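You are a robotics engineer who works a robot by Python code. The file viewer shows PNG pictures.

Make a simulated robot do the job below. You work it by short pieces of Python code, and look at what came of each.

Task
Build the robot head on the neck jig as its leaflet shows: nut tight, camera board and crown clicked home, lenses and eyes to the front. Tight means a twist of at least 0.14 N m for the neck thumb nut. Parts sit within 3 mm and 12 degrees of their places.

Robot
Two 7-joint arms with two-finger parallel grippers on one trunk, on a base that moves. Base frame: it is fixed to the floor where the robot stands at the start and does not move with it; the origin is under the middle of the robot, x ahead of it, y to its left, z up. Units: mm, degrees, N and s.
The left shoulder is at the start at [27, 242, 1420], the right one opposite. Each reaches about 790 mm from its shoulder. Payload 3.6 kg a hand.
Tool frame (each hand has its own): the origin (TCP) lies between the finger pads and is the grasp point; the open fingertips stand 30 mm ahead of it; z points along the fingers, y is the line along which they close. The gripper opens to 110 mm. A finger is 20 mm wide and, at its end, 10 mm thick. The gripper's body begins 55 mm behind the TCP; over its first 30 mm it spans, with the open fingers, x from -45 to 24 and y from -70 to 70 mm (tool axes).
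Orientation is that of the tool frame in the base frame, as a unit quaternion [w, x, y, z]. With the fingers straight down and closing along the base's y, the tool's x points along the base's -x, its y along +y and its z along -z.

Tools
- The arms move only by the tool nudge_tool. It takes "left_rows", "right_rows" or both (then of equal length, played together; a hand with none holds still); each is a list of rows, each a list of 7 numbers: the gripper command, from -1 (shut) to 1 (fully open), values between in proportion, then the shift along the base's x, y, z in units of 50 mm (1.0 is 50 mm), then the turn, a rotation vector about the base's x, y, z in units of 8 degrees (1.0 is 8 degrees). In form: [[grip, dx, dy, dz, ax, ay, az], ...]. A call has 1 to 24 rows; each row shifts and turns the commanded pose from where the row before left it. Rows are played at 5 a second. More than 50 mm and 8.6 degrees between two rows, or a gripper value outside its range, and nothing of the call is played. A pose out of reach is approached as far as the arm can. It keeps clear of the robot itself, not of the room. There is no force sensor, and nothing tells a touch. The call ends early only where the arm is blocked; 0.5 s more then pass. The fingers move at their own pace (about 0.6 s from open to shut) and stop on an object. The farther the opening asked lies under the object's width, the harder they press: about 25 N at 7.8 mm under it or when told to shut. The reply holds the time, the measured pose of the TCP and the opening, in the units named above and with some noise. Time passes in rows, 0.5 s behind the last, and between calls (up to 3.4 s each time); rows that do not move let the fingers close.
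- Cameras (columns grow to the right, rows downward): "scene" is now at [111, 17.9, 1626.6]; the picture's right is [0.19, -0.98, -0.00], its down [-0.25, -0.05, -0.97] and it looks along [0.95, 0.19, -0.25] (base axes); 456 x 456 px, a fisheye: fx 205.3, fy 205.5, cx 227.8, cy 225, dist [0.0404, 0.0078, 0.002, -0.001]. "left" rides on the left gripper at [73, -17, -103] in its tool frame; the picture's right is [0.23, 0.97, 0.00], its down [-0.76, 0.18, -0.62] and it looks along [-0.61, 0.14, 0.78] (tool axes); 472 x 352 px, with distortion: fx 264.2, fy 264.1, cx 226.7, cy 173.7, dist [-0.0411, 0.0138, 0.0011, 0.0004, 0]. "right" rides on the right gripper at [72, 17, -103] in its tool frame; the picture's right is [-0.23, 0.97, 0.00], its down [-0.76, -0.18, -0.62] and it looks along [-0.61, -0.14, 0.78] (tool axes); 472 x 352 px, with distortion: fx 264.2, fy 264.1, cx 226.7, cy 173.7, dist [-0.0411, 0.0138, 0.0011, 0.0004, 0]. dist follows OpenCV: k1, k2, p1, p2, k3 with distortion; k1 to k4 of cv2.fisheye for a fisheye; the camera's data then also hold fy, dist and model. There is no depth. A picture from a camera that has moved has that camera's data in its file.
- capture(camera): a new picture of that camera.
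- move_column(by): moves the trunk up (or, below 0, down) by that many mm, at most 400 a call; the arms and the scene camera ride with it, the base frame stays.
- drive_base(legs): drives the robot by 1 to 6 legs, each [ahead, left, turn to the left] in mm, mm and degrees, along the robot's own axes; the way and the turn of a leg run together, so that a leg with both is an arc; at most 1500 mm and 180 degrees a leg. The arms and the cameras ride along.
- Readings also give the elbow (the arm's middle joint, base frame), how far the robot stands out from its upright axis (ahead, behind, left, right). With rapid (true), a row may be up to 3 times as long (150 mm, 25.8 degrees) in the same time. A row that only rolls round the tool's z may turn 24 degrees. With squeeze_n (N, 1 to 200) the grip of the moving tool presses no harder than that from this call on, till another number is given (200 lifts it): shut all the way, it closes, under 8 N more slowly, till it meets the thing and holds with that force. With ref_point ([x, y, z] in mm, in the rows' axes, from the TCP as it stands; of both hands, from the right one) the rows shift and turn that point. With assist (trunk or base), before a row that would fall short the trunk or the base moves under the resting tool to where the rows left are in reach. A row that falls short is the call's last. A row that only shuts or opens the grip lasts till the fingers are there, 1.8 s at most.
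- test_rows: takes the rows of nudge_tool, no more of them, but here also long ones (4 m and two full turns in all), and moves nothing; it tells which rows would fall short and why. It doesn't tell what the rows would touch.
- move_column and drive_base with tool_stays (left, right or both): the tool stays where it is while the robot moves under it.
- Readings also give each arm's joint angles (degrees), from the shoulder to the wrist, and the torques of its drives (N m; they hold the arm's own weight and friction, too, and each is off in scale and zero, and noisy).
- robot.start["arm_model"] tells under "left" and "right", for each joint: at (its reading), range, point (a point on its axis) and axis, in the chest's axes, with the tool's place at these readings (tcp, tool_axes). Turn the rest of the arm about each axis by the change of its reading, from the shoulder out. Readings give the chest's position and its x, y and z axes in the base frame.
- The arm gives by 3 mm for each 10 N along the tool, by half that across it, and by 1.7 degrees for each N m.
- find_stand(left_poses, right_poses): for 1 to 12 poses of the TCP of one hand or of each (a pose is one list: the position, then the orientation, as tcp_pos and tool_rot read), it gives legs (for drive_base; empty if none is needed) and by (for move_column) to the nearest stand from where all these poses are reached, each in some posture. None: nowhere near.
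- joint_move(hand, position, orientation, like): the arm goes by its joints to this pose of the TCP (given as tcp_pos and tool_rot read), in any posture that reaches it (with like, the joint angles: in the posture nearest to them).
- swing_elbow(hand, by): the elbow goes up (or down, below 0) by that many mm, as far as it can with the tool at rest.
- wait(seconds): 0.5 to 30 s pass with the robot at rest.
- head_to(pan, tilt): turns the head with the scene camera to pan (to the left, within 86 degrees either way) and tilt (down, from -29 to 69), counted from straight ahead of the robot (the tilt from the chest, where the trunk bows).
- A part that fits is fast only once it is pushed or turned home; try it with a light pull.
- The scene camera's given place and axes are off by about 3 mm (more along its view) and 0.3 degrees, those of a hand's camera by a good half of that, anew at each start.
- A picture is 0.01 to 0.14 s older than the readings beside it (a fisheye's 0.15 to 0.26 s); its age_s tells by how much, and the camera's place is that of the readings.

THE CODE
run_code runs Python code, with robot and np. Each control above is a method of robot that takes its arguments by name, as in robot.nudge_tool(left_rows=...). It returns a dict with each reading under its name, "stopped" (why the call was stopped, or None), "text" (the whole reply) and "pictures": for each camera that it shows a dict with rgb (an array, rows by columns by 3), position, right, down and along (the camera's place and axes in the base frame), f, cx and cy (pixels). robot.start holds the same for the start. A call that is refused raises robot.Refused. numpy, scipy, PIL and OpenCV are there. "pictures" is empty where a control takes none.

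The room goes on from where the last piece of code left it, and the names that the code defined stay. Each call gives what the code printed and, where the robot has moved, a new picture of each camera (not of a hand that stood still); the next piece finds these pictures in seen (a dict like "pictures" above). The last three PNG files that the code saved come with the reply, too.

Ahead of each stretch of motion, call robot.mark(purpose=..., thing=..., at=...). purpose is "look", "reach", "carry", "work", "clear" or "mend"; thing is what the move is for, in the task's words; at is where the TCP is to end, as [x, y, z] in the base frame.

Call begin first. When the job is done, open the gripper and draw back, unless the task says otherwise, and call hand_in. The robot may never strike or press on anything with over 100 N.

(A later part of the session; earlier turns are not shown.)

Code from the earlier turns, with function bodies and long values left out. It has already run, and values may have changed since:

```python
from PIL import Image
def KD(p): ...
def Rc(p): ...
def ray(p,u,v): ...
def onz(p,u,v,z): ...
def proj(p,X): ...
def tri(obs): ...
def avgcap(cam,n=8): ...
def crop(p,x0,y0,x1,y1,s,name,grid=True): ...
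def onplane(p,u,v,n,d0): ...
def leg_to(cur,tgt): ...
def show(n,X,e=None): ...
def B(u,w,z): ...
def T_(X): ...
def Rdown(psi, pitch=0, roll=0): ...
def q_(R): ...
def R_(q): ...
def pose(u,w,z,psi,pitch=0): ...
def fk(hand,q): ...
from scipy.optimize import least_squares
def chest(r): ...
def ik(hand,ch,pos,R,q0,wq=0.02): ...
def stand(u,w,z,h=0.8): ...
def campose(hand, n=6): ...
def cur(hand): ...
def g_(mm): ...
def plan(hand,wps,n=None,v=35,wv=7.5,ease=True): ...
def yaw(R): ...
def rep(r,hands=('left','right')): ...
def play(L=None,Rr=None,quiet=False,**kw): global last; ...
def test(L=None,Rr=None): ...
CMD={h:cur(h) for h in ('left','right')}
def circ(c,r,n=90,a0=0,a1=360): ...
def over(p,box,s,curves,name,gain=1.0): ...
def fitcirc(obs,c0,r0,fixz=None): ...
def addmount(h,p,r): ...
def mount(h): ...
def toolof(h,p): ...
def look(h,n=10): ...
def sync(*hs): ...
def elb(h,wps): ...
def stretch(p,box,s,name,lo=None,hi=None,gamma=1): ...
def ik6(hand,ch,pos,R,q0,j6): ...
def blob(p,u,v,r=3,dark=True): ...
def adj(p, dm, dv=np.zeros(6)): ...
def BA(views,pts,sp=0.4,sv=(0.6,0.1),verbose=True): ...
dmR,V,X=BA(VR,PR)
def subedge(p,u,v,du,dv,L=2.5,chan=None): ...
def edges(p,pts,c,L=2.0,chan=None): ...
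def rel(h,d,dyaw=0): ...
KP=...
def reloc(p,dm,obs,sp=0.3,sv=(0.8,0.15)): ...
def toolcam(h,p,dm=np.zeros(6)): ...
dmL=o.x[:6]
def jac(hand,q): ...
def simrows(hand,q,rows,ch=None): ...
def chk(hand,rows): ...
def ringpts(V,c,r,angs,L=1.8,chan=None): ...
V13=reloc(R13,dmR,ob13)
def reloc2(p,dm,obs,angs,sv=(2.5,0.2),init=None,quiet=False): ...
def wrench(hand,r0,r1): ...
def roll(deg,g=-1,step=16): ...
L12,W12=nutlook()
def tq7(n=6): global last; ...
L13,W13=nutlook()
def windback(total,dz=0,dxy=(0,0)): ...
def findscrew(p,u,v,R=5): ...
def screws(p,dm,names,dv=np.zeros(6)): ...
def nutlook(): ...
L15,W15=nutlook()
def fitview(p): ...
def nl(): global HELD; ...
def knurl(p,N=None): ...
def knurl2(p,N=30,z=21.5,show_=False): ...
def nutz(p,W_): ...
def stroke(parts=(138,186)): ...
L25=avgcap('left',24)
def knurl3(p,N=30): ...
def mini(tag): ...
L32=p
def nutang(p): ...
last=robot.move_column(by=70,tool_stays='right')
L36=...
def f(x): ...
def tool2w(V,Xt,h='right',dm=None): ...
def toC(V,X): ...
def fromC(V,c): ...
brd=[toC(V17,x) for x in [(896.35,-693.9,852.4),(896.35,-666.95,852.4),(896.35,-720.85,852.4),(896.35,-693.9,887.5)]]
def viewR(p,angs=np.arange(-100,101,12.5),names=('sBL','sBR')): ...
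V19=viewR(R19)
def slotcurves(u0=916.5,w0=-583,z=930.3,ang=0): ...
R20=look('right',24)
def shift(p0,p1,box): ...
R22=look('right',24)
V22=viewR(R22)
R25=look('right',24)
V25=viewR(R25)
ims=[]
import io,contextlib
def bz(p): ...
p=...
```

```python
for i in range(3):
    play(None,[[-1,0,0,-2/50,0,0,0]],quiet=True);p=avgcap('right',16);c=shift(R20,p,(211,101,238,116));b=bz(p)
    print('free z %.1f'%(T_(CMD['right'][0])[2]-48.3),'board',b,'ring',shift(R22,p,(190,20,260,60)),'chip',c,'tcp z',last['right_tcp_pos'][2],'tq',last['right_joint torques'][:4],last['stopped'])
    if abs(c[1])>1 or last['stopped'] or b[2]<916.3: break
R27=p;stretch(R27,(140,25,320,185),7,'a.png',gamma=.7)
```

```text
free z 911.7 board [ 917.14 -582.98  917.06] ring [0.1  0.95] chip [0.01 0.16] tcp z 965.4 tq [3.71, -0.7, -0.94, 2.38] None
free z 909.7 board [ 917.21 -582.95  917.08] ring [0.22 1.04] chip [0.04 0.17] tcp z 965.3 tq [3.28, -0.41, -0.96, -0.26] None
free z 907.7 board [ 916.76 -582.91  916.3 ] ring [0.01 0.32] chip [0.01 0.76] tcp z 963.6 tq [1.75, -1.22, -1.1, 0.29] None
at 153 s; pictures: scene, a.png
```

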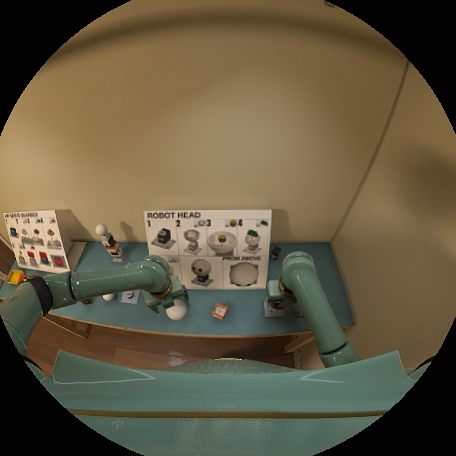

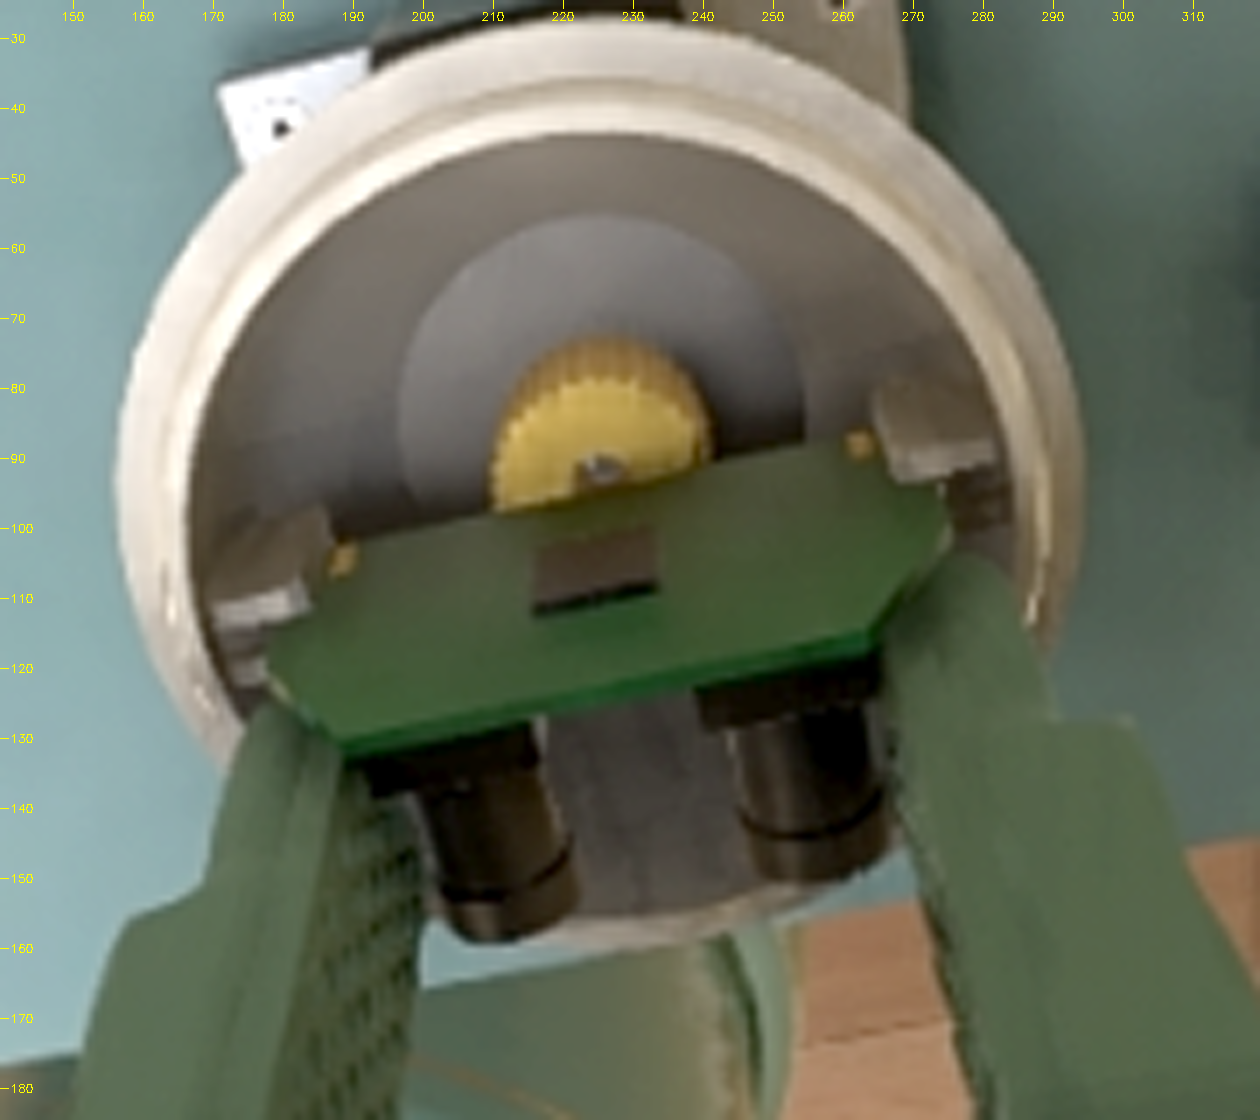

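```python
robot.mark(purpose='clear',thing='camera board',at=B(*rel('right',(0,0,32))[0]).tolist())
play(None,[[-1,0,0,4/50,0,0,0],[-1,0,0,3.3/50,0,0,0],[g_(54),0,0,0,0,0,0]],quiet=True)
sync('right')
play(None,plan('right',[rel('right',(-1,0,27))],n=3))
R28=look('right',24);V28=viewR(R28)
def boardcurve(c=(916.75,-583,917.1),tilt=0):
    P=[(27,0),(27,21.3),(19.3,35.1),(-19.3,35.1),(-27,21.3),(-27,0),(27,0)];o=[]
    for (a,b),(c2,d) in zip(P[:-1],P[1:]):
        for t in np.linspace(0,1,8): w=a+(c2-a)*t;z=b+(d-b)*t;o.append(B(c[0]+.8+np.radians(tilt)*z,c[1]+w,c[2]+z))
    return np.array(o)
a=over(V28,(165,45,290,145),9,[boardcurve()],None,1.5);b=over(V22,(165,55,290,155),9,[boardcurve((916.6,-583,917.4))],None,1.5)
Image.fromarray(a).save('a.png');Image.fromarray(b).save('b.png')
```

```text
t 154.6 stopped None
right uwz [ 899.3 -585.5  991.3] cmd [ 900.7 -583.   990.6] yaw -179.3 tilt(0.4,0.1) w 53.9 
   q [2.3, 2.7, -16.6, 112.1, 61.9, -146.4, -103.9] tq [6.89, -2.97, -0.27, 5.67, -0.13, -0.22, -0.32] elb [ 637. -668. 1097.]
right tool by cam [ 901.79 -584.03  990.17] yaw -179.29 tilt(0.43,-0.01)
reloc [1.79 2.14 6.62] [ 0.06 -0.13 -0.68] res [-2.  -1.6  1.8  1.7]
reloc [0.17 0.1  3.38] [ 0.11 -0.01 -0.13] res [-4.9 -3.1  0.1  0.6  0.1  0.3 -0.1 -0.1 -0.2 -0.1 -0.3 -0.  -0.   0.1  0.2  0.2  0.2  0.2  0.1 -0.5 -1.5]
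at 155 s; pictures: scene, right, a.png, b.png
```

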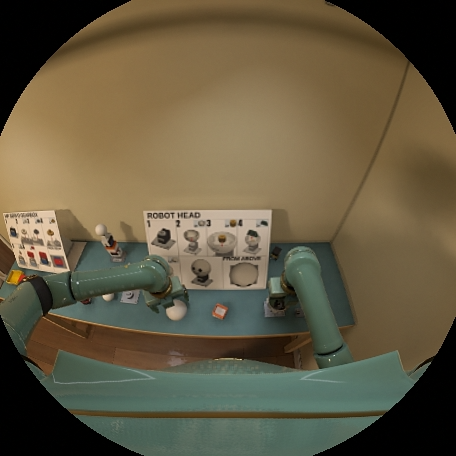

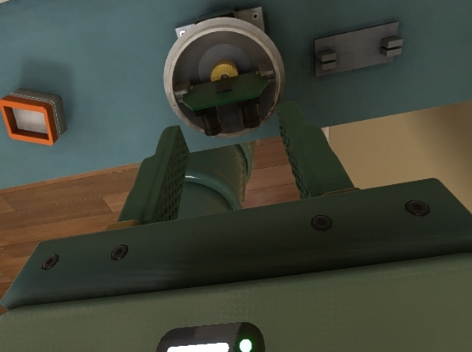

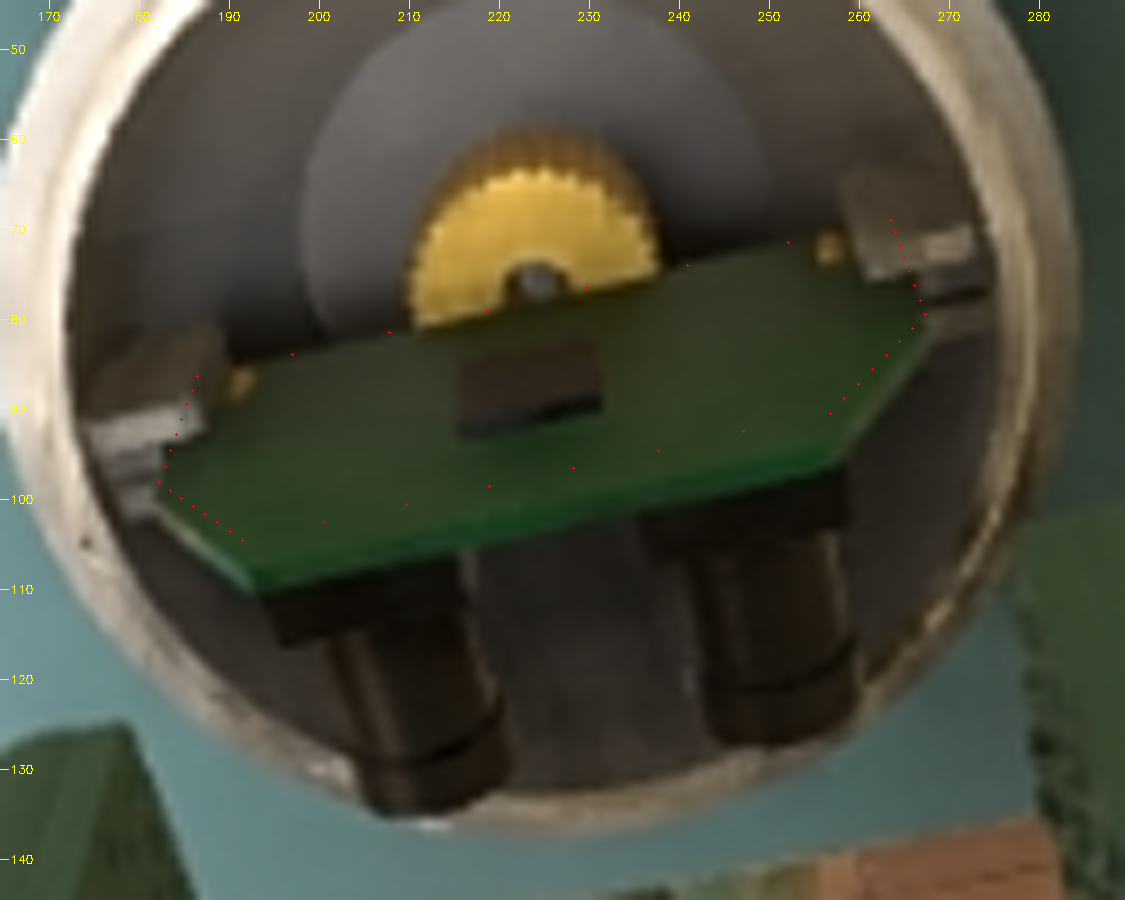

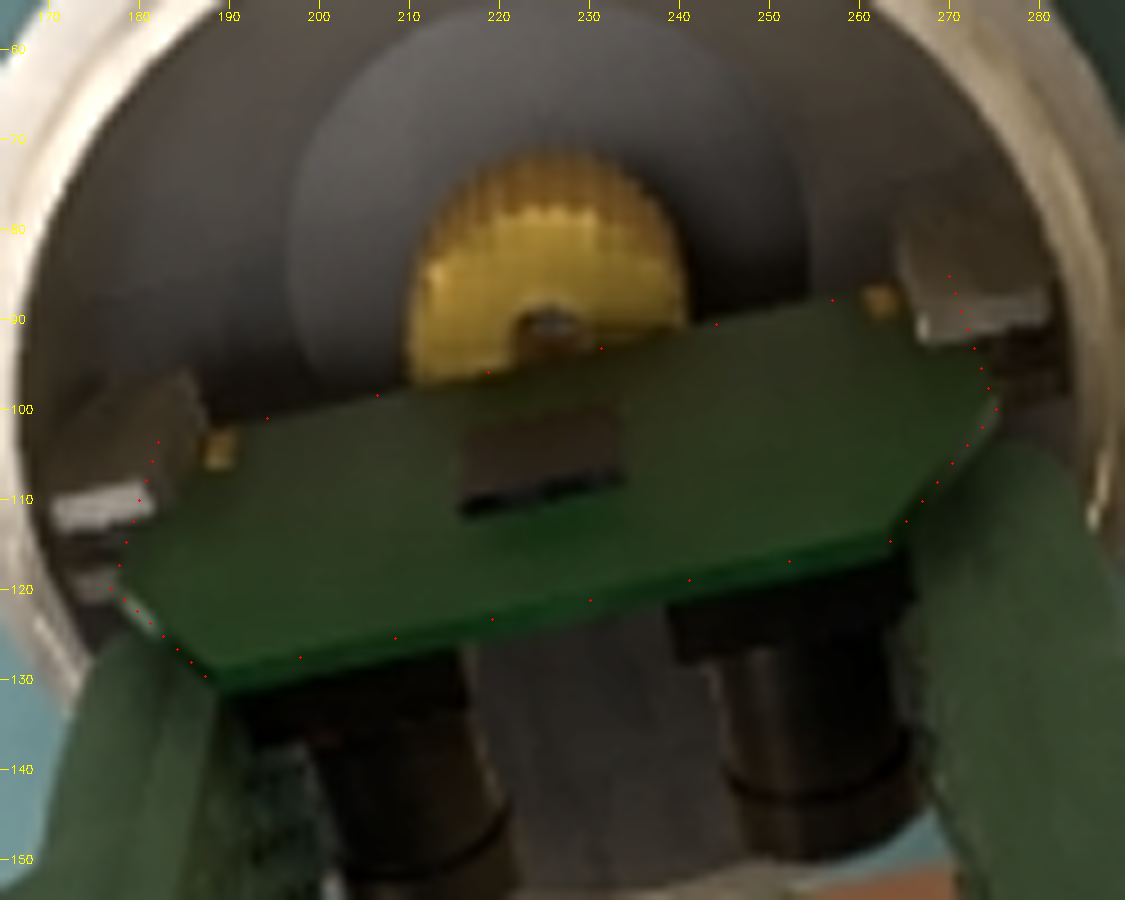

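```python
stretch(R28,(160,0,290,140),8,'b.png')
ob={'sBL':findscrew(R28,182.5,32,2),'sBR':findscrew(R28,255.5,14,2)};print(ob)
q=reloc(R28,dmR,ob,sv=(1.2,.15));x0=np.r_[q['position']-adj(R28,dmR)['position'],0,0,0]+1e-6
V28=reloc2(R28,dmR,ob,np.arange(-100,101,12.5),sv=(1.2,.15),init=x0)
over(V28,(165,45,290,145),9,[boardcurve(),boardcurve((917.1,-583,917.1),-4.5)],'a.png',1.5)
```

```text
{'sBL': (np.float64(182.69), np.float64(33.7)), 'sBR': (np.float64(254.81), np.float64(15.87))}
reloc [-0.6   0.04  0.59] [0.   0.02 0.03] res [-0.1  0.1  0.1 -0.1]
reloc [ 0.02 -0.    0.84] [-0.05  0.21  0.01] res [-0.   0.3  0.1  0.1 -0.   0.1 -0.  -0.1 -0.1 -0.  -0.  -0.   0.1 -0.1 -0.1 -0.  -0.  -0.2 -0.   0.1 -0. ]
at 155 s; pictures: b.png, a.png
```

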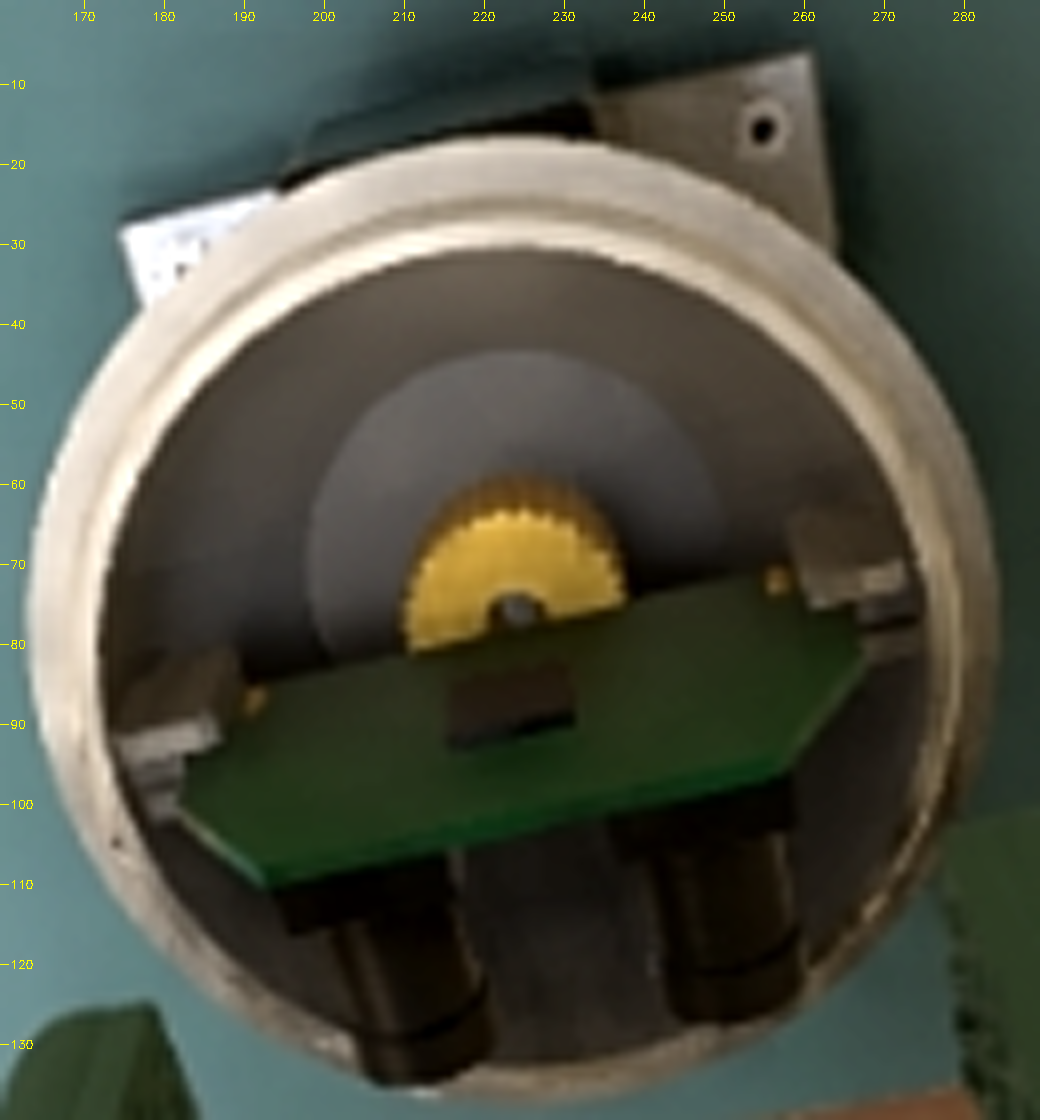

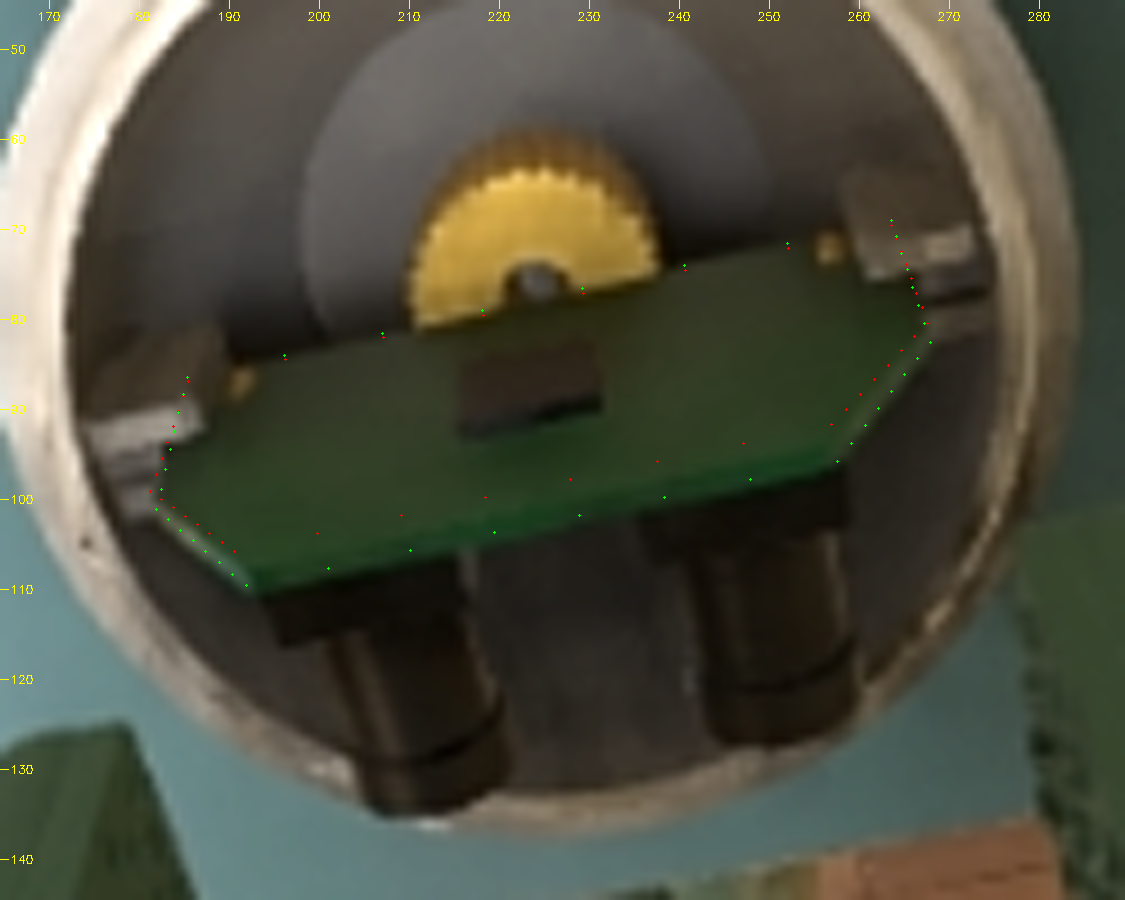

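```python
sync('right');tc=tool2w(V28,[0,0,30]);print(tc)
d=np.array([902.7,-583.0,936.2])-tc
robot.mark(purpose='work',thing='camera board: light test pull',at=B(*rel('right',d)[0]).tolist())
play(None,plan('right',[rel('right',(d[0],d[1],-8)),rel('right',d)],n=4),quiet=True)
def viewR(p,angs=np.arange(-100,101,12.5),names=('sBL','sBR'),quiet=True):
    with contextlib.redirect_stdout(io.StringIO()) if quiet else contextlib.nullcontext():
        q=adj(p,dmR,np.r_[B(.3,0,.6),0,0,0]);ob={'sBR':findscrew(p,*proj(q,B(*KP['sBR']))[0],4)}
        dlt=np.array(ob['sBR'])-proj(q,B(*KP['sBR']))[0]
        ob['sBL']=findscrew(p,*(proj(q,B(*KP['sBL']))[0]+dlt),2)
        q=reloc(p,dmR,ob,sv=(1.2,.15));x0=np.r_[q['position']-adj(p,dmR)['position'],0,0,0]+1e-6
        return reloc2(p,dmR,ob,angs,sv=(1.2,.15),init=x0)
R29=avgcap('right',16);V29=viewR(R29,quiet=False);print(tool2w(V29,[0,0,30]))
over(V29,(165,55,290,165),8,[boardcurve(),boardcurve((917.1,-583,917.1),-4.5)],'a.png',1.5);rep(last,['right'])
```

```text
[ 901.91 -584.02  961.  ]
reloc [0.69 0.83 0.25] [ 0.03 -0.01 -0.02] res [ 0.   0.1 -0.1 -0.1]
reloc [1.17 0.72 1.17] [ 0.    0.12 -0.01] res [-0.1  0.2  0.1 -0.  -0.7 -0.1  0.1  0.  -0.  -0.  -0.1  0.  -0.1 -0.1 -0.1 -0.1 -0.  -0.1  0.1  0.1 -0.3]
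[ 903.05 -582.75  936.3 ]
t 155.7 stopped None
right uwz [ 902.4 -582.8  965.3] cmd [ 900.1 -584.5  966.5] yaw -179.4 tilt(0.2,-0.0) w 53.9 
   q [2.7, 6.4, -20.2, 107.9, 57.6, -135.8, -107.6] tq [7.47, -1.27, -0.57, 5.62, -0.11, -0.1, -0.46] elb [ 634. -690. 1100.]
at 156 s; pictures: scene, right, a.png
```

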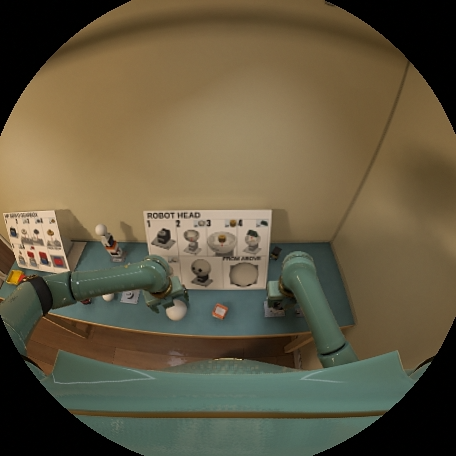

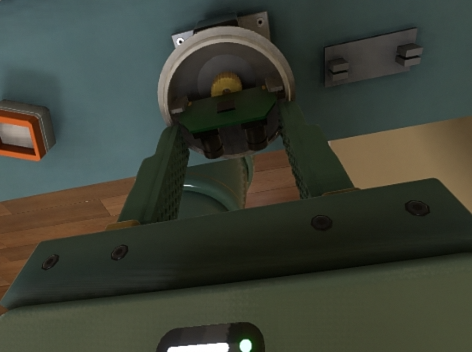

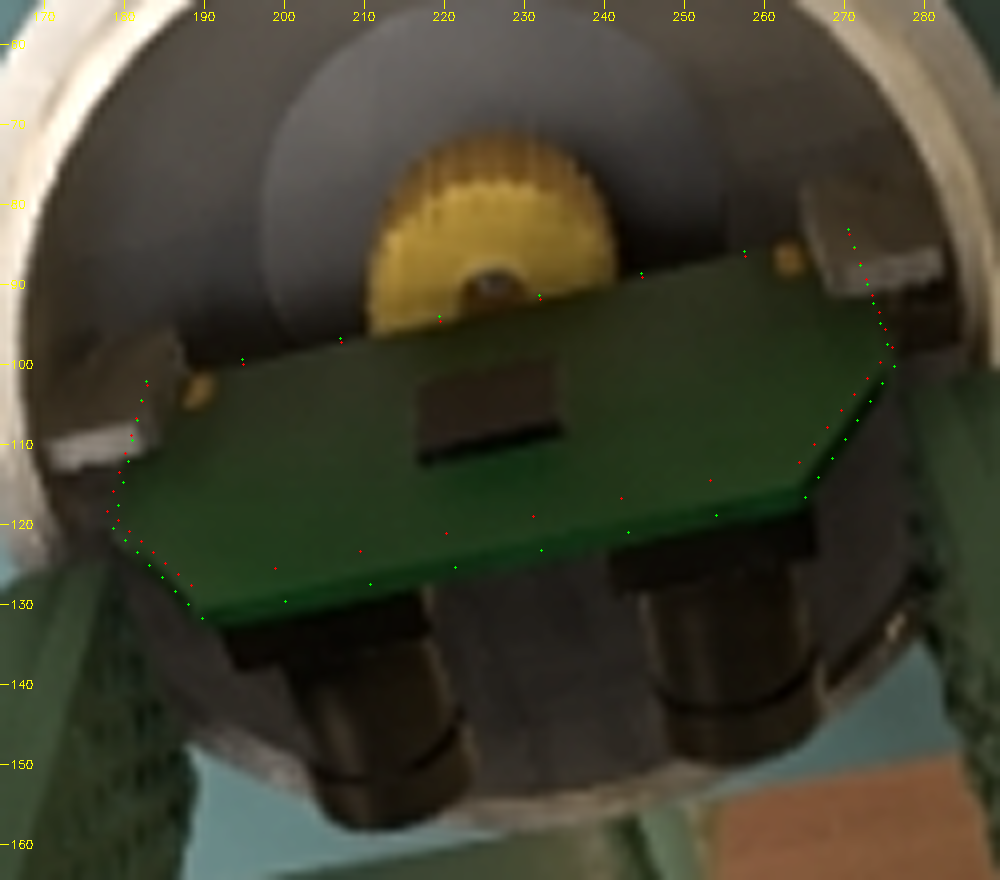

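```python
play(None,[[-1,0,0,0,0,0,0]],squeeze_n=2)
for i in range(3):
    if last['right_grip_width']<41.5: break
    last=robot.wait(seconds=0.5);print(last['right_grip_width'])
R30=avgcap('right',16)
play(None,[[-1,0,0,1/50,0,0,0]]*4)
R31=avgcap('right',16)
print('chip',shift(R30,R31,(211,99,238,118)),'ring',shift(R30,R31,(190,20,260,60)),'rib',shift(R30,R31,(168,103,179,117)))
Image.fromarray(np.hstack([stretch(p,(160,60,290,165),6,None,gamma=.7) for p in (R30,R31)])).save('a.png')
```

```text
t 157.1 stopped None
right uwz [ 902.5 -583.5  965.7] cmd [ 900.1 -584.5  966.5] yaw -179.4 tilt(0.2,-0.2) w 39.8 
   q [2.7, 6.4, -20.1, 107.9, 57.6, -136.0, -107.5] tq [6.06, -2.57, -1.65, 5.26, 0.36, 0.02, -0.41] elb [ 637. -689. 1100.]
t 158.2 stopped None
right uwz [ 901.8 -584.   969.4] cmd [ 900.1 -584.5  970.5] yaw -179.4 tilt(0.1,-0.1) w 40.0 
   q [2.8, 5.9, -19.7, 108.4, 58.4, -137.7, -106.7] tq [7.97, -3.77, -0.97, 7.14, 0.2, 0.18, -0.42] elb [ 634. -686. 1099.]
Traceback (most recent call last):
  File "code96", line 9, in <module>
    print('chip',shift(R30,R31,(211,99,238,118)),'ring',shift(R30,R31,(190,20,260,60)),'rib',shift(R30,R31,(168,103,179,117)))
                                                                                             ~~~~~^^^^^^^^^^^^^^^^^^^^^^^^^^^
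  File "code85", line 8, in shift
    M=np.eye(2,3,dtype=np.float32);cv2.findTransformECC(a,b,M,cv2.MOTION_TRANSLATION,(3,100,1e-6),None,1);return M[:,2]
                                   ~~~~~~~~~~~~~~~~~~~~^^^^^^^^^^^^^^^^^^^^^^^^^^^^^^^^^^^^^^^^^^^^^^^^^^
cv2.error: OpenCV(4.12.0) /io/opencv/modules/video/src/ecc.cpp:574: error: (-7:Iterations do not converge) NaN encountered. in function 'findTransformECC'
at 158 s; pictures: scene, right
```

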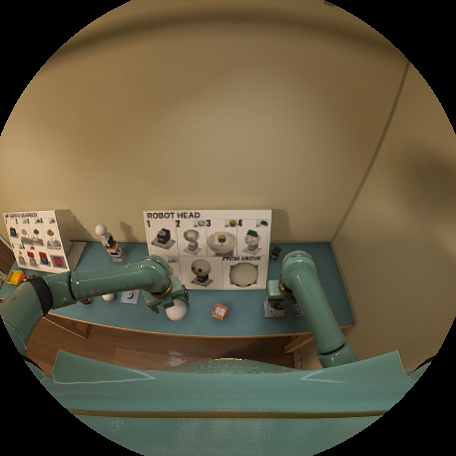

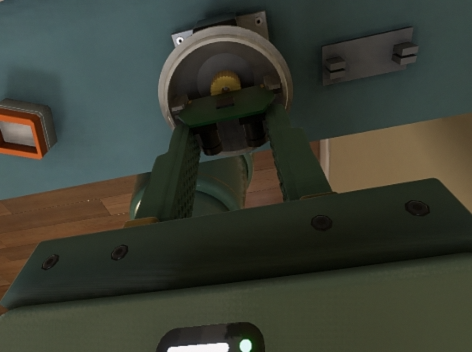

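```python
print('chip',shift(R30,R31,(211,97,238,118)),'ring',shift(R30,R31,(190,20,260,60)),'nut',shift(R30,R31,(208,66,244,86)))
Image.fromarray(np.vstack([stretch(p,(160,65,295,140),9,None,gamma=.7) for p in (R30,R31)])).save('a.png')
for p in (R30,R31): V=viewR(p);print(tool2w(V,[0,0,30]),proj(V,B(917.9-1,-583,917.1+13)))
```

```text
chip [ 0.04 -5.12] ring [ 0.07 -2.3 ] nut [ 0.19 -2.42]
[ 903.58 -583.36  935.83] [[225.1  104.49]]
[ 903.17 -583.22  939.38] [[225.14 101.23]]
at 158 s; pictures: a.png
```

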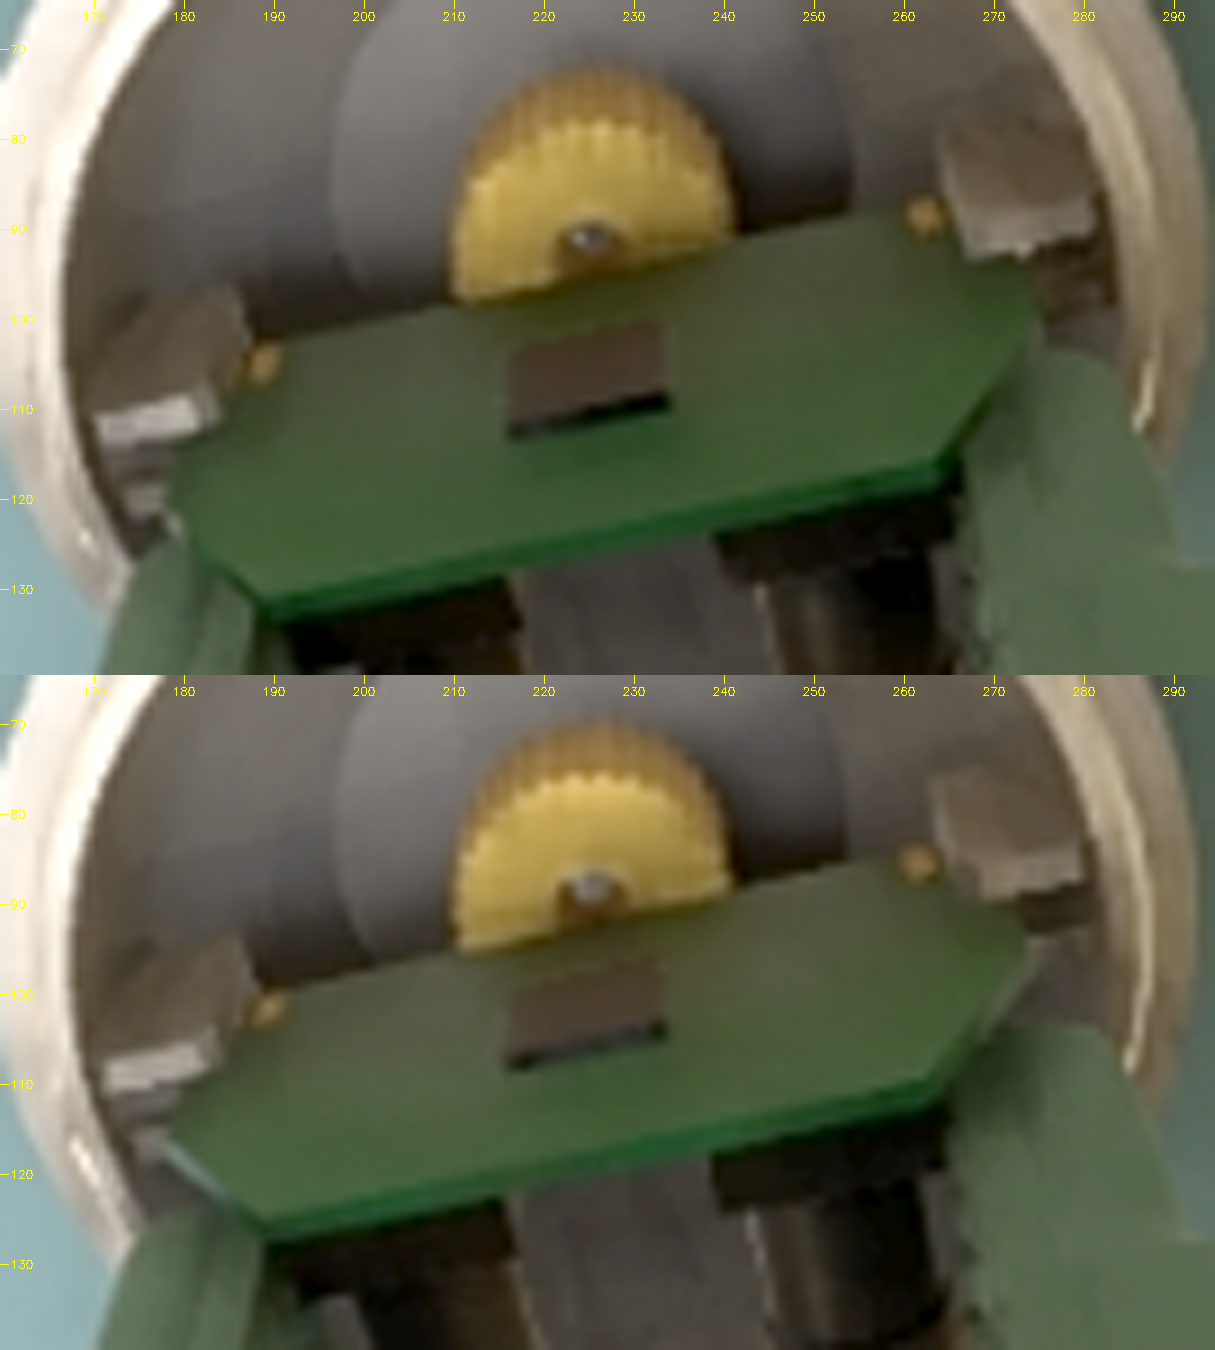

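```python
V31=viewR(R31)
def silh(p,c,r,angs,L=2.0,chan=None): return [subedge(p,c[0]+r[0]*np.cos(a),c[1]+r[1]*np.sin(a),np.cos(a),np.sin(a),L,chan) for a in np.radians(angs)]
o1=ringpts(V19,(916.75,-583,927.5),38.7,list(range(40,110,10))+list(range(-100,-35,10)),1.8,chan=(1,-.5,-.5))
o2=ringpts(V28,(916.75,-583,927.5),38.7,list(range(40,130,10))+list(range(-130,-35,10)),1.8,chan=(1,-.5,-.5))
o3=ringpts(V13,(916.75,-583,927.5),38.7,range(-50,60,10),1.5)
print(fitcirc([(V19,o1),(V28,o2),(V13,o3)],(916.75,-583,927.5),38.7))
W36=adj(L36,dmL)
S36=silh(L36,(228.3,86),(52.7,54),range(0,360,10),2.2,chan=(1,-.5,-.5))
def dome(V,pts,R,c0):
    def f(x):
        o=[]
        for u,v in pts:
            d=T_(ray(V,u,v));p0=T_(V['position']);t=(x-p0)@d;cp=p0+t*d
            if cp[2]>=x[2]: o.append(np.linalg.norm(cp-x)-R)
            else: X=p0+d*(x[2]-p0[2])/d[2];o.append((np.hypot(*(X-x)[:2])-R)*0.95)
        return o
    o=least_squares(f,np.array(c0,float),loss='soft_l1',f_scale=.2);return o.x,np.round(o.fun,1)
for R in (38,38.5,39): print(R,*dome(W36,S36,R,(907,-236,851)))
def eyes(V,c,R,uvs):
    out=[]
    for uv in uvs:
        d=T_(ray(V,*uv));p0=T_(V['position']);b=(p0-c)@d;t=-b-np.sqrt(b*b-((p0-c)@(p0-c)-R*R));X=p0+t*d-c;out.append(X)
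    m=out[0]+out[1];dl=out[0]-out[1]
    return np.round(out,1),'mid dir %.1f'%np.degrees(np.arctan2(m[1],m[0])),'line dir %.1f'%((np.degrees(np.arctan2(dl[1],dl[0]))-90)%180)
def darkc(p,u,v,r=14):
    g=p['rgb'].astype(float)[...,0];yy,xx=np.mgrid[0:g.shape[0],0:g.shape[1]];from scipy.ndimage import label
    m=(g<g[int(v),int(u)]+22)&(np.hypot(xx-u,yy-v)<r);lb,_=label(m);m=lb==lb[int(v),int(u)];return xx[m].mean(),yy[m].mean()
E36=[darkc(L36,205.5,44),darkc(L36,250,43.5)];print(E36)
c,_=dome(W36,S36,38.5,(907,-236,851));print(eyes(W36,c,38.7,E36))
```

```text
(array([ 916.89, -583.02,  928.6 ,   38.62]), np.float64(0.1500729666278349))
38 [ 909.29 -235.65  853.99] [ 0.  -0.1  0.  -0.  -0.1  0.   0.   0.  -0.1 -0.   0.   0.1 -0.   0.1  0.1  0.  -0.  -0.   0.1  0.  -0.1 -0.1 -0.1  0.   0.2  0.1 -0.1 -0.1 -0.1
  0.   0.2  0.   0.  -0.   0.1 -0. ]
38.5 [ 908.59 -236.26  851.47] [ 0.  -0.1  0.  -0.  -0.1  0.   0.   0.  -0.1 -0.   0.   0.1 -0.   0.1  0.1  0.  -0.  -0.   0.1  0.  -0.1 -0.1 -0.1  0.   0.2  0.1 -0.1 -0.1 -0.1
  0.   0.2  0.   0.  -0.   0.1 -0. ]
39 [ 907.88 -236.86  848.96] [ 0.  -0.1  0.  -0.  -0.1  0.   0.   0.  -0.1 -0.   0.   0.1 -0.   0.1  0.1  0.  -0.  -0.   0.1  0.  -0.1 -0.1 -0.1  0.   0.2  0.1 -0.1 -0.1 -0.1
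  0.   0.2  0.   0.  -0.   0.1 -0. ]
[(np.float64(205.33155080213905), np.float64(44.18716577540107)), (np.float64(250.048128342246), np.float64(43.46524064171123))]
(array([[16. , 32.6, 13.4],
       [34.6, 11.2, 13.3]]), 'mid dir 40.9', 'line dir 40.9')
at 158 s; pictures: none, as the robot has not moved
```

```python
robot.mark(purpose='clear',thing='camera board (right hand); the left hand reaches for the crown',at=B(880,-745,1000).tolist())
play(None,[[g_(56),0,0,0,0,0,0]],quiet=True,squeeze_n=200)
sync('left','right')
Rr=plan('right',[((899,-584,993),Rdown(180),g_(56)),((890,-660,1000),Rdown(180),g_(70)),((880,-750,995),Rdown(180),g_(80))],n=9)
d=np.array([908.6,-236.3,886])-T_(toolof('left',L36)[0])
L=plan('left',[rel('left',d)+(g_(92),)],n=9)
if chk('right',Rr) and test(L,Rr):
    play(L,Rr);print(last['stands out'])
    L37=look('left',16);W37=adj(L37,dmL);R32=look('right',12)
    over(W37,(120,40,330,215),6,[circ((908.6,-236.3,851.5),38.5,90)],'a.png',1.2)
```

```text
right elbow w min -757 end [ 599. -757. 1111.] q min [  -5.    2.  -18.  111.   61. -152. -121.] q max [   2.   17.    5.  118.   75. -143. -102.]
test: every row is in reach
t 161.4 stopped None
left uwz [ 909.9 -236.1  885.6] cmd [ 908.6 -235.2  885.9] yaw -153.2 tilt(0.4,-0.2) w 92.3 
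   q [38.9, 36.5, -82.8, 92.4, 68.5, -80.9, -68.2] tq [9.99, 2.72, 3.14, 2.61, -0.08, 0.0, 0.04] elb [ 765.  -16. 1198.]
right uwz [ 879.4 -751.9  994.6] cmd [ 880. -750.  995.] yaw 179.8 tilt(0.0,0.0) w 79.9 
   q [-4.8, 18.0, 4.7, 115.8, 74.7, -141.7, -120.5] tq [5.42, 2.94, 0.59, 5.68, -0.1, -0.2, -0.42] elb [ 601. -760. 1114.]
[420.0, 302.0, 473.0, 399.0]
left tool by cam [ 908.9  -235.99  885.43] yaw -153.17 tilt(0.30,-0.23)
right tool by cam [ 878.72 -750.84  995.13] yaw 179.80 tilt(0.13,-0.03)
at 161 s; pictures: scene, right, left, a.png
```

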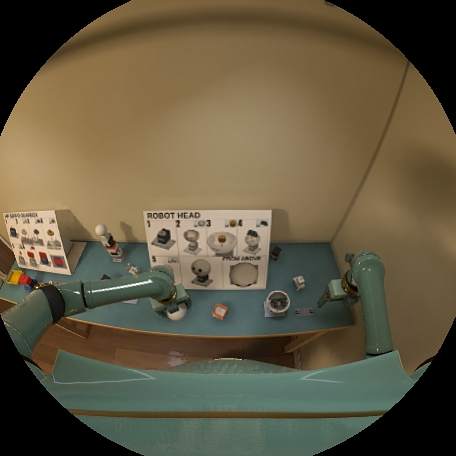

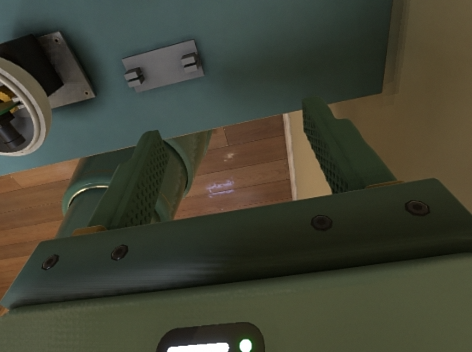

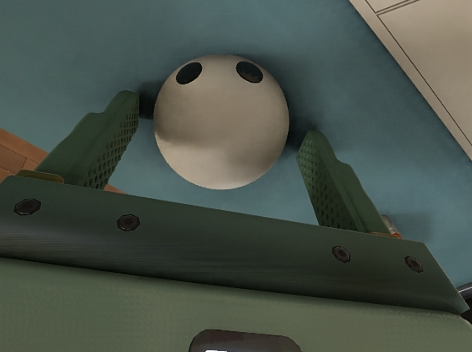

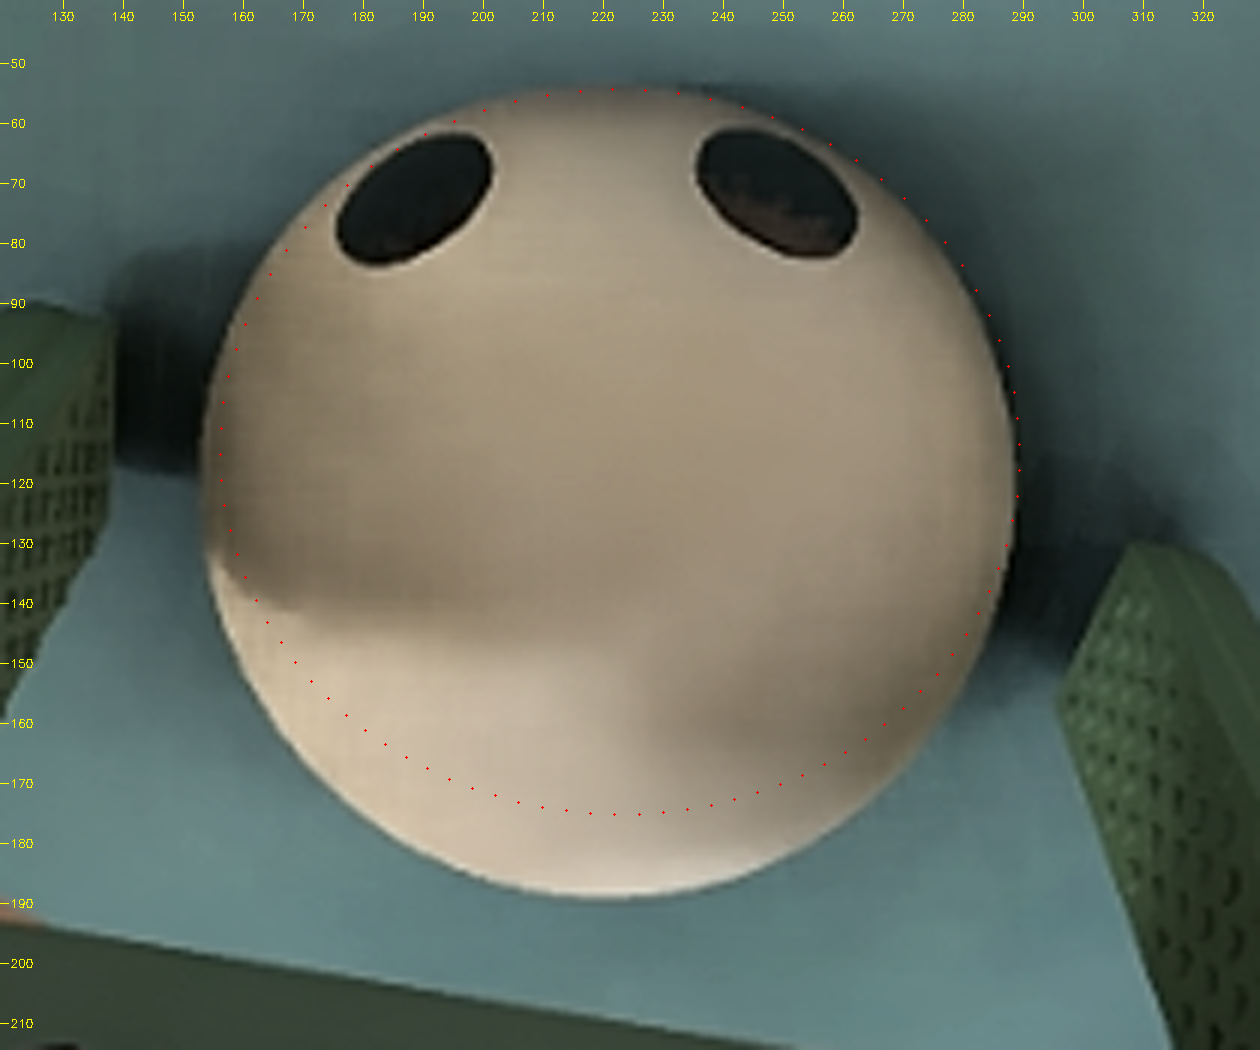

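```python
S37=silh(L37,(220.8,121.3),(68,67.7),list(range(20,170,8))+list(range(185,350,8)),2.5,chan=(1,-.5,-.5))
for R in (38,38.5,39):
    c,e=dome(W37,S37,R,(907,-236,851));print(R,c,dome(W36,S36,R,(907,-236,851))[0],abs(e).max())
c,_=dome(W37,S37,38.5,(907,-236,851));E37=[darkc(L37,189,72,18),darkc(L37,249,70,18)];print(eyes(W37,c,38.7,E37))
print('tips',tool2w(W37,[0,0,30.25],'left'),tool2w(W37,[0,45,30.25],'left'),tool2w(W37,[0,-45,30.25],'left'))
```

```text
38 [ 908.73 -234.72  852.83] [ 909.29 -235.65  853.99] 0.2
38.5 [ 907.99 -235.3   851.02] [ 908.59 -236.26  851.47] 0.2
39 [ 907.24 -235.89  849.22] [ 907.88 -236.86  848.96] 0.2
(array([[16.2, 32.6, 13.2],
       [34.7, 11.1, 13.1]]), 'mid dir 40.7', 'line dir 40.8')
tips [ 909.06 -236.11  855.18] [ 929.37 -276.27  855.45] [ 888.75 -195.96  854.92]
at 161 s; pictures: none, as the robot has not moved
```

```python
sync('left')
robot.mark(purpose='reach',thing='crown',at=B(*rel('left',(-1.2,.5,-2.3))[0]).tolist())
play(plan('left',[rel('left',(-1.2,.5,-2.3))+(g_(86),)],n=1)+[[-1,0,0,0,0,0,0]],None,squeeze_n=20)
L38=look('left',16);W38=adj(L38,dmL)
robot.mark(purpose='carry',thing='crown to the head',at=B(*rel('left',(0,0,35))[0]).tolist())
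if 70<last['left_grip_width']<79:
    play(plan('left',[rel('left',(0,-2,35),6)],n=4),None)
    L39=look('left',16)
    Image.fromarray(np.hstack([crop(p,130,40,320,205,4,None) for p in (L38,L39)])).save('a.png')
```

```text
t 162.5 stopped None
left uwz [ 908.  -235.9  881.7] cmd [ 908.7 -235.6  883.3] yaw -153.2 tilt(0.4,-0.2) w 74.1 
   q [38.6, 36.4, -82.9, 91.9, 68.0, -80.3, -68.5] tq [9.59, 2.57, 3.59, 2.02, -0.07, 0.04, 0.03] elb [ 765.  -16. 1199.]
left tool by cam [ 908.72 -236.88  883.72] yaw -153.08 tilt(0.35,-0.22)
t 163.8 stopped None
left uwz [ 908.1 -239.2  918.6] cmd [ 908.7 -237.6  918.3] yaw -147.1 tilt(0.4,0.2) w 74.1 
   q [40.6, 38.5, -81.8, 98.9, 71.7, -87.2, -57.4] tq [9.88, 2.51, 3.87, 2.39, -0.03, 0.08, -0.03] elb [ 769.   -6. 1211.]
left tool by cam [ 908.03 -239.45  918.27] yaw -147.08 tilt(0.41,0.17)
at 164 s; pictures: scene, left, a.png
```

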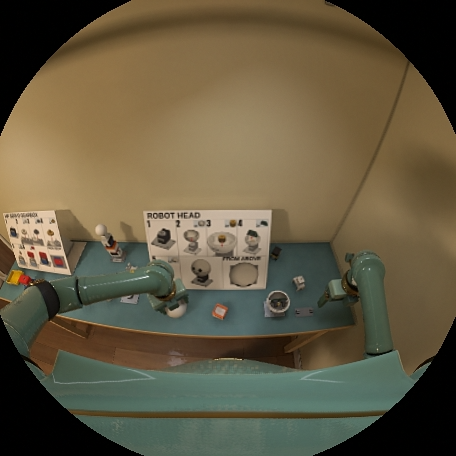

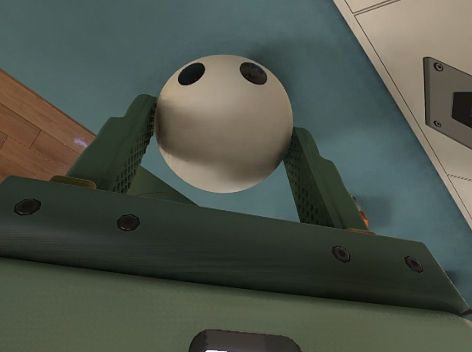

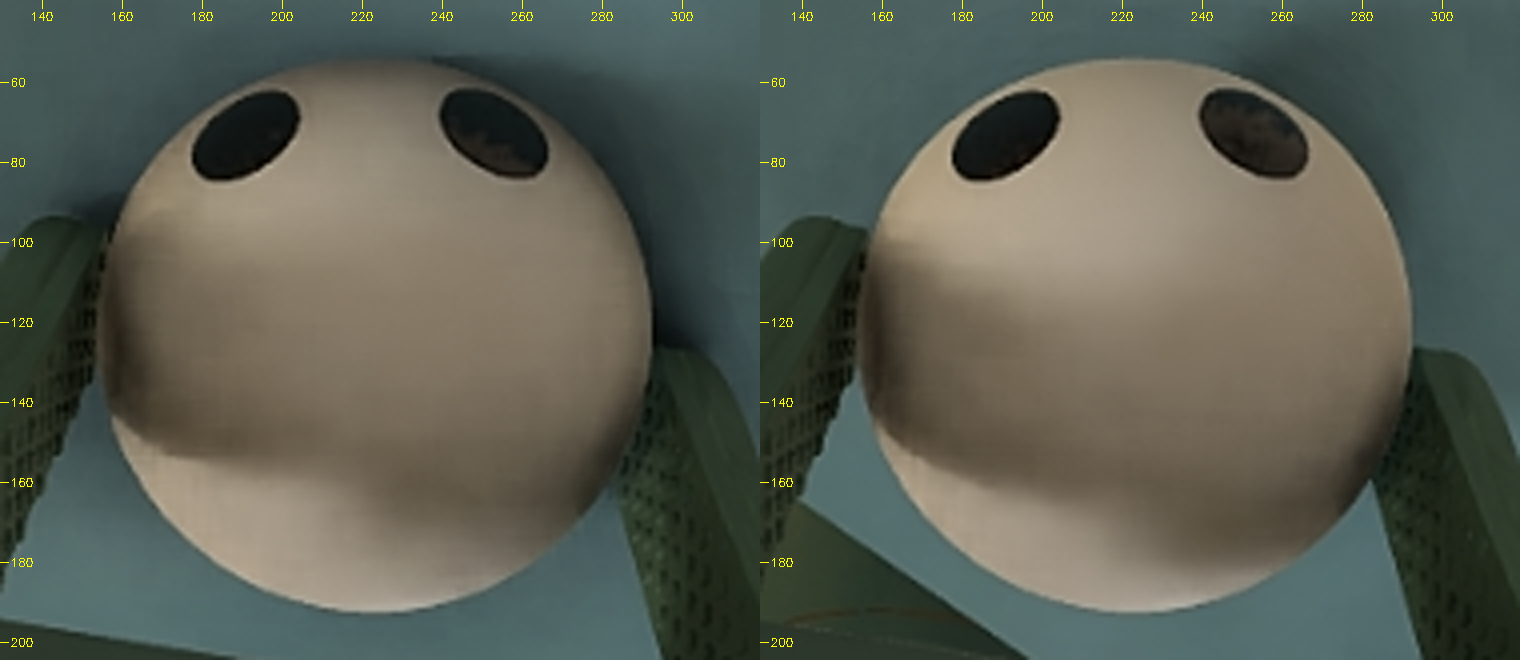

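```python
S38=silh(L38,(223.3,123.2),(69.7,69.2),list(range(25,160,8))+list(range(200,350,8)),2.5,chan=(1,-.5,-.5))
S39=silh(L39,(223.3,123.2),(69.7,69.2),list(range(25,160,8))+list(range(200,350,8)),2.5,chan=(1,-.5,-.5))
RC=38.62
c,e=dome(W38,S38,RC,(907,-236,851));print(c,abs(e).max());E38=[darkc(L38,191,73,18),darkc(L38,253,72,18)];ey=eyes(W38,c,38.8,E38);print(ey,[darkc(L39,191,73,18),darkc(L39,253,72,18)],E38)
c2,e=dome(W38,S39,RC,(907,-236,851));print(c2,abs(e).max())
a=np.radians(float(ey[1].split()[-1]))
crn=[toC(W38,c2),toC(W38,c2+[38*np.cos(a),38*np.sin(a),0]),toC(W38,c2+[0,0,38])]
print('in tool',toolcam('left',L38,dmL)['position']+Rc(toolcam('left',L38,dmL))@crn[0])
sync('left')
wps=[((910,-280,950),Rdown(-125)),((914,-400,990),Rdown(-68)),((920,-505,998),Rdown(-14))]
L=plan('left',wps,n=19);chk('left',L)
if test(L):
    robot.mark(purpose='carry',thing='crown to the head',at=B(917,-583,998).tolist())
    play(L,None)
    L40=look('left',20);stretch(L40,(30,0,210,150),7,'a.png',gamma=.8)
```

```text
[ 909.08 -236.92  852.64] 0.1
(array([[16.4, 32.6, 13.2],
       [34.9, 11.1, 12.9]]), 'mid dir 40.5', 'line dir 40.7') [(np.float64(190.94373401534526), np.float64(73.61636828644501)), (np.float64(252.87893462469734), np.float64(72.90799031476998))] [(np.float64(190.95685279187816), np.float64(73.56598984771574)), (np.float64(253.03149606299212), np.float64(72.43569553805774))]
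[ 909.09 -236.92  852.65] 0.2
in tool [ 0.19  0.02 31.08]
left elbow w min -233 end [ 821. -233. 1195.] q min [  41.   -5.  -81.   76.   72. -114.  -53.] q max [ 46.  38. -77. 102.  83. -89.  97.]
test: every row is in reach
t 168.0 stopped None
left uwz [ 919.  -502.8  995.7] cmd [ 920. -505.  998.] yaw -14.0 tilt(0.1,-0.1) w 74.1 
   q [45.6, -4.4, -76.6, 77.0, 79.1, -113.4, 97.4] tq [11.63, -5.79, 3.12, 2.97, -0.05, 0.12, -0.01] elb [ 817. -229. 1194.]
left tool by cam [ 918.36 -503.54  995.45] yaw -14.17 tilt(0.11,-0.14)
at 168 s; pictures: scene, left, a.png
```

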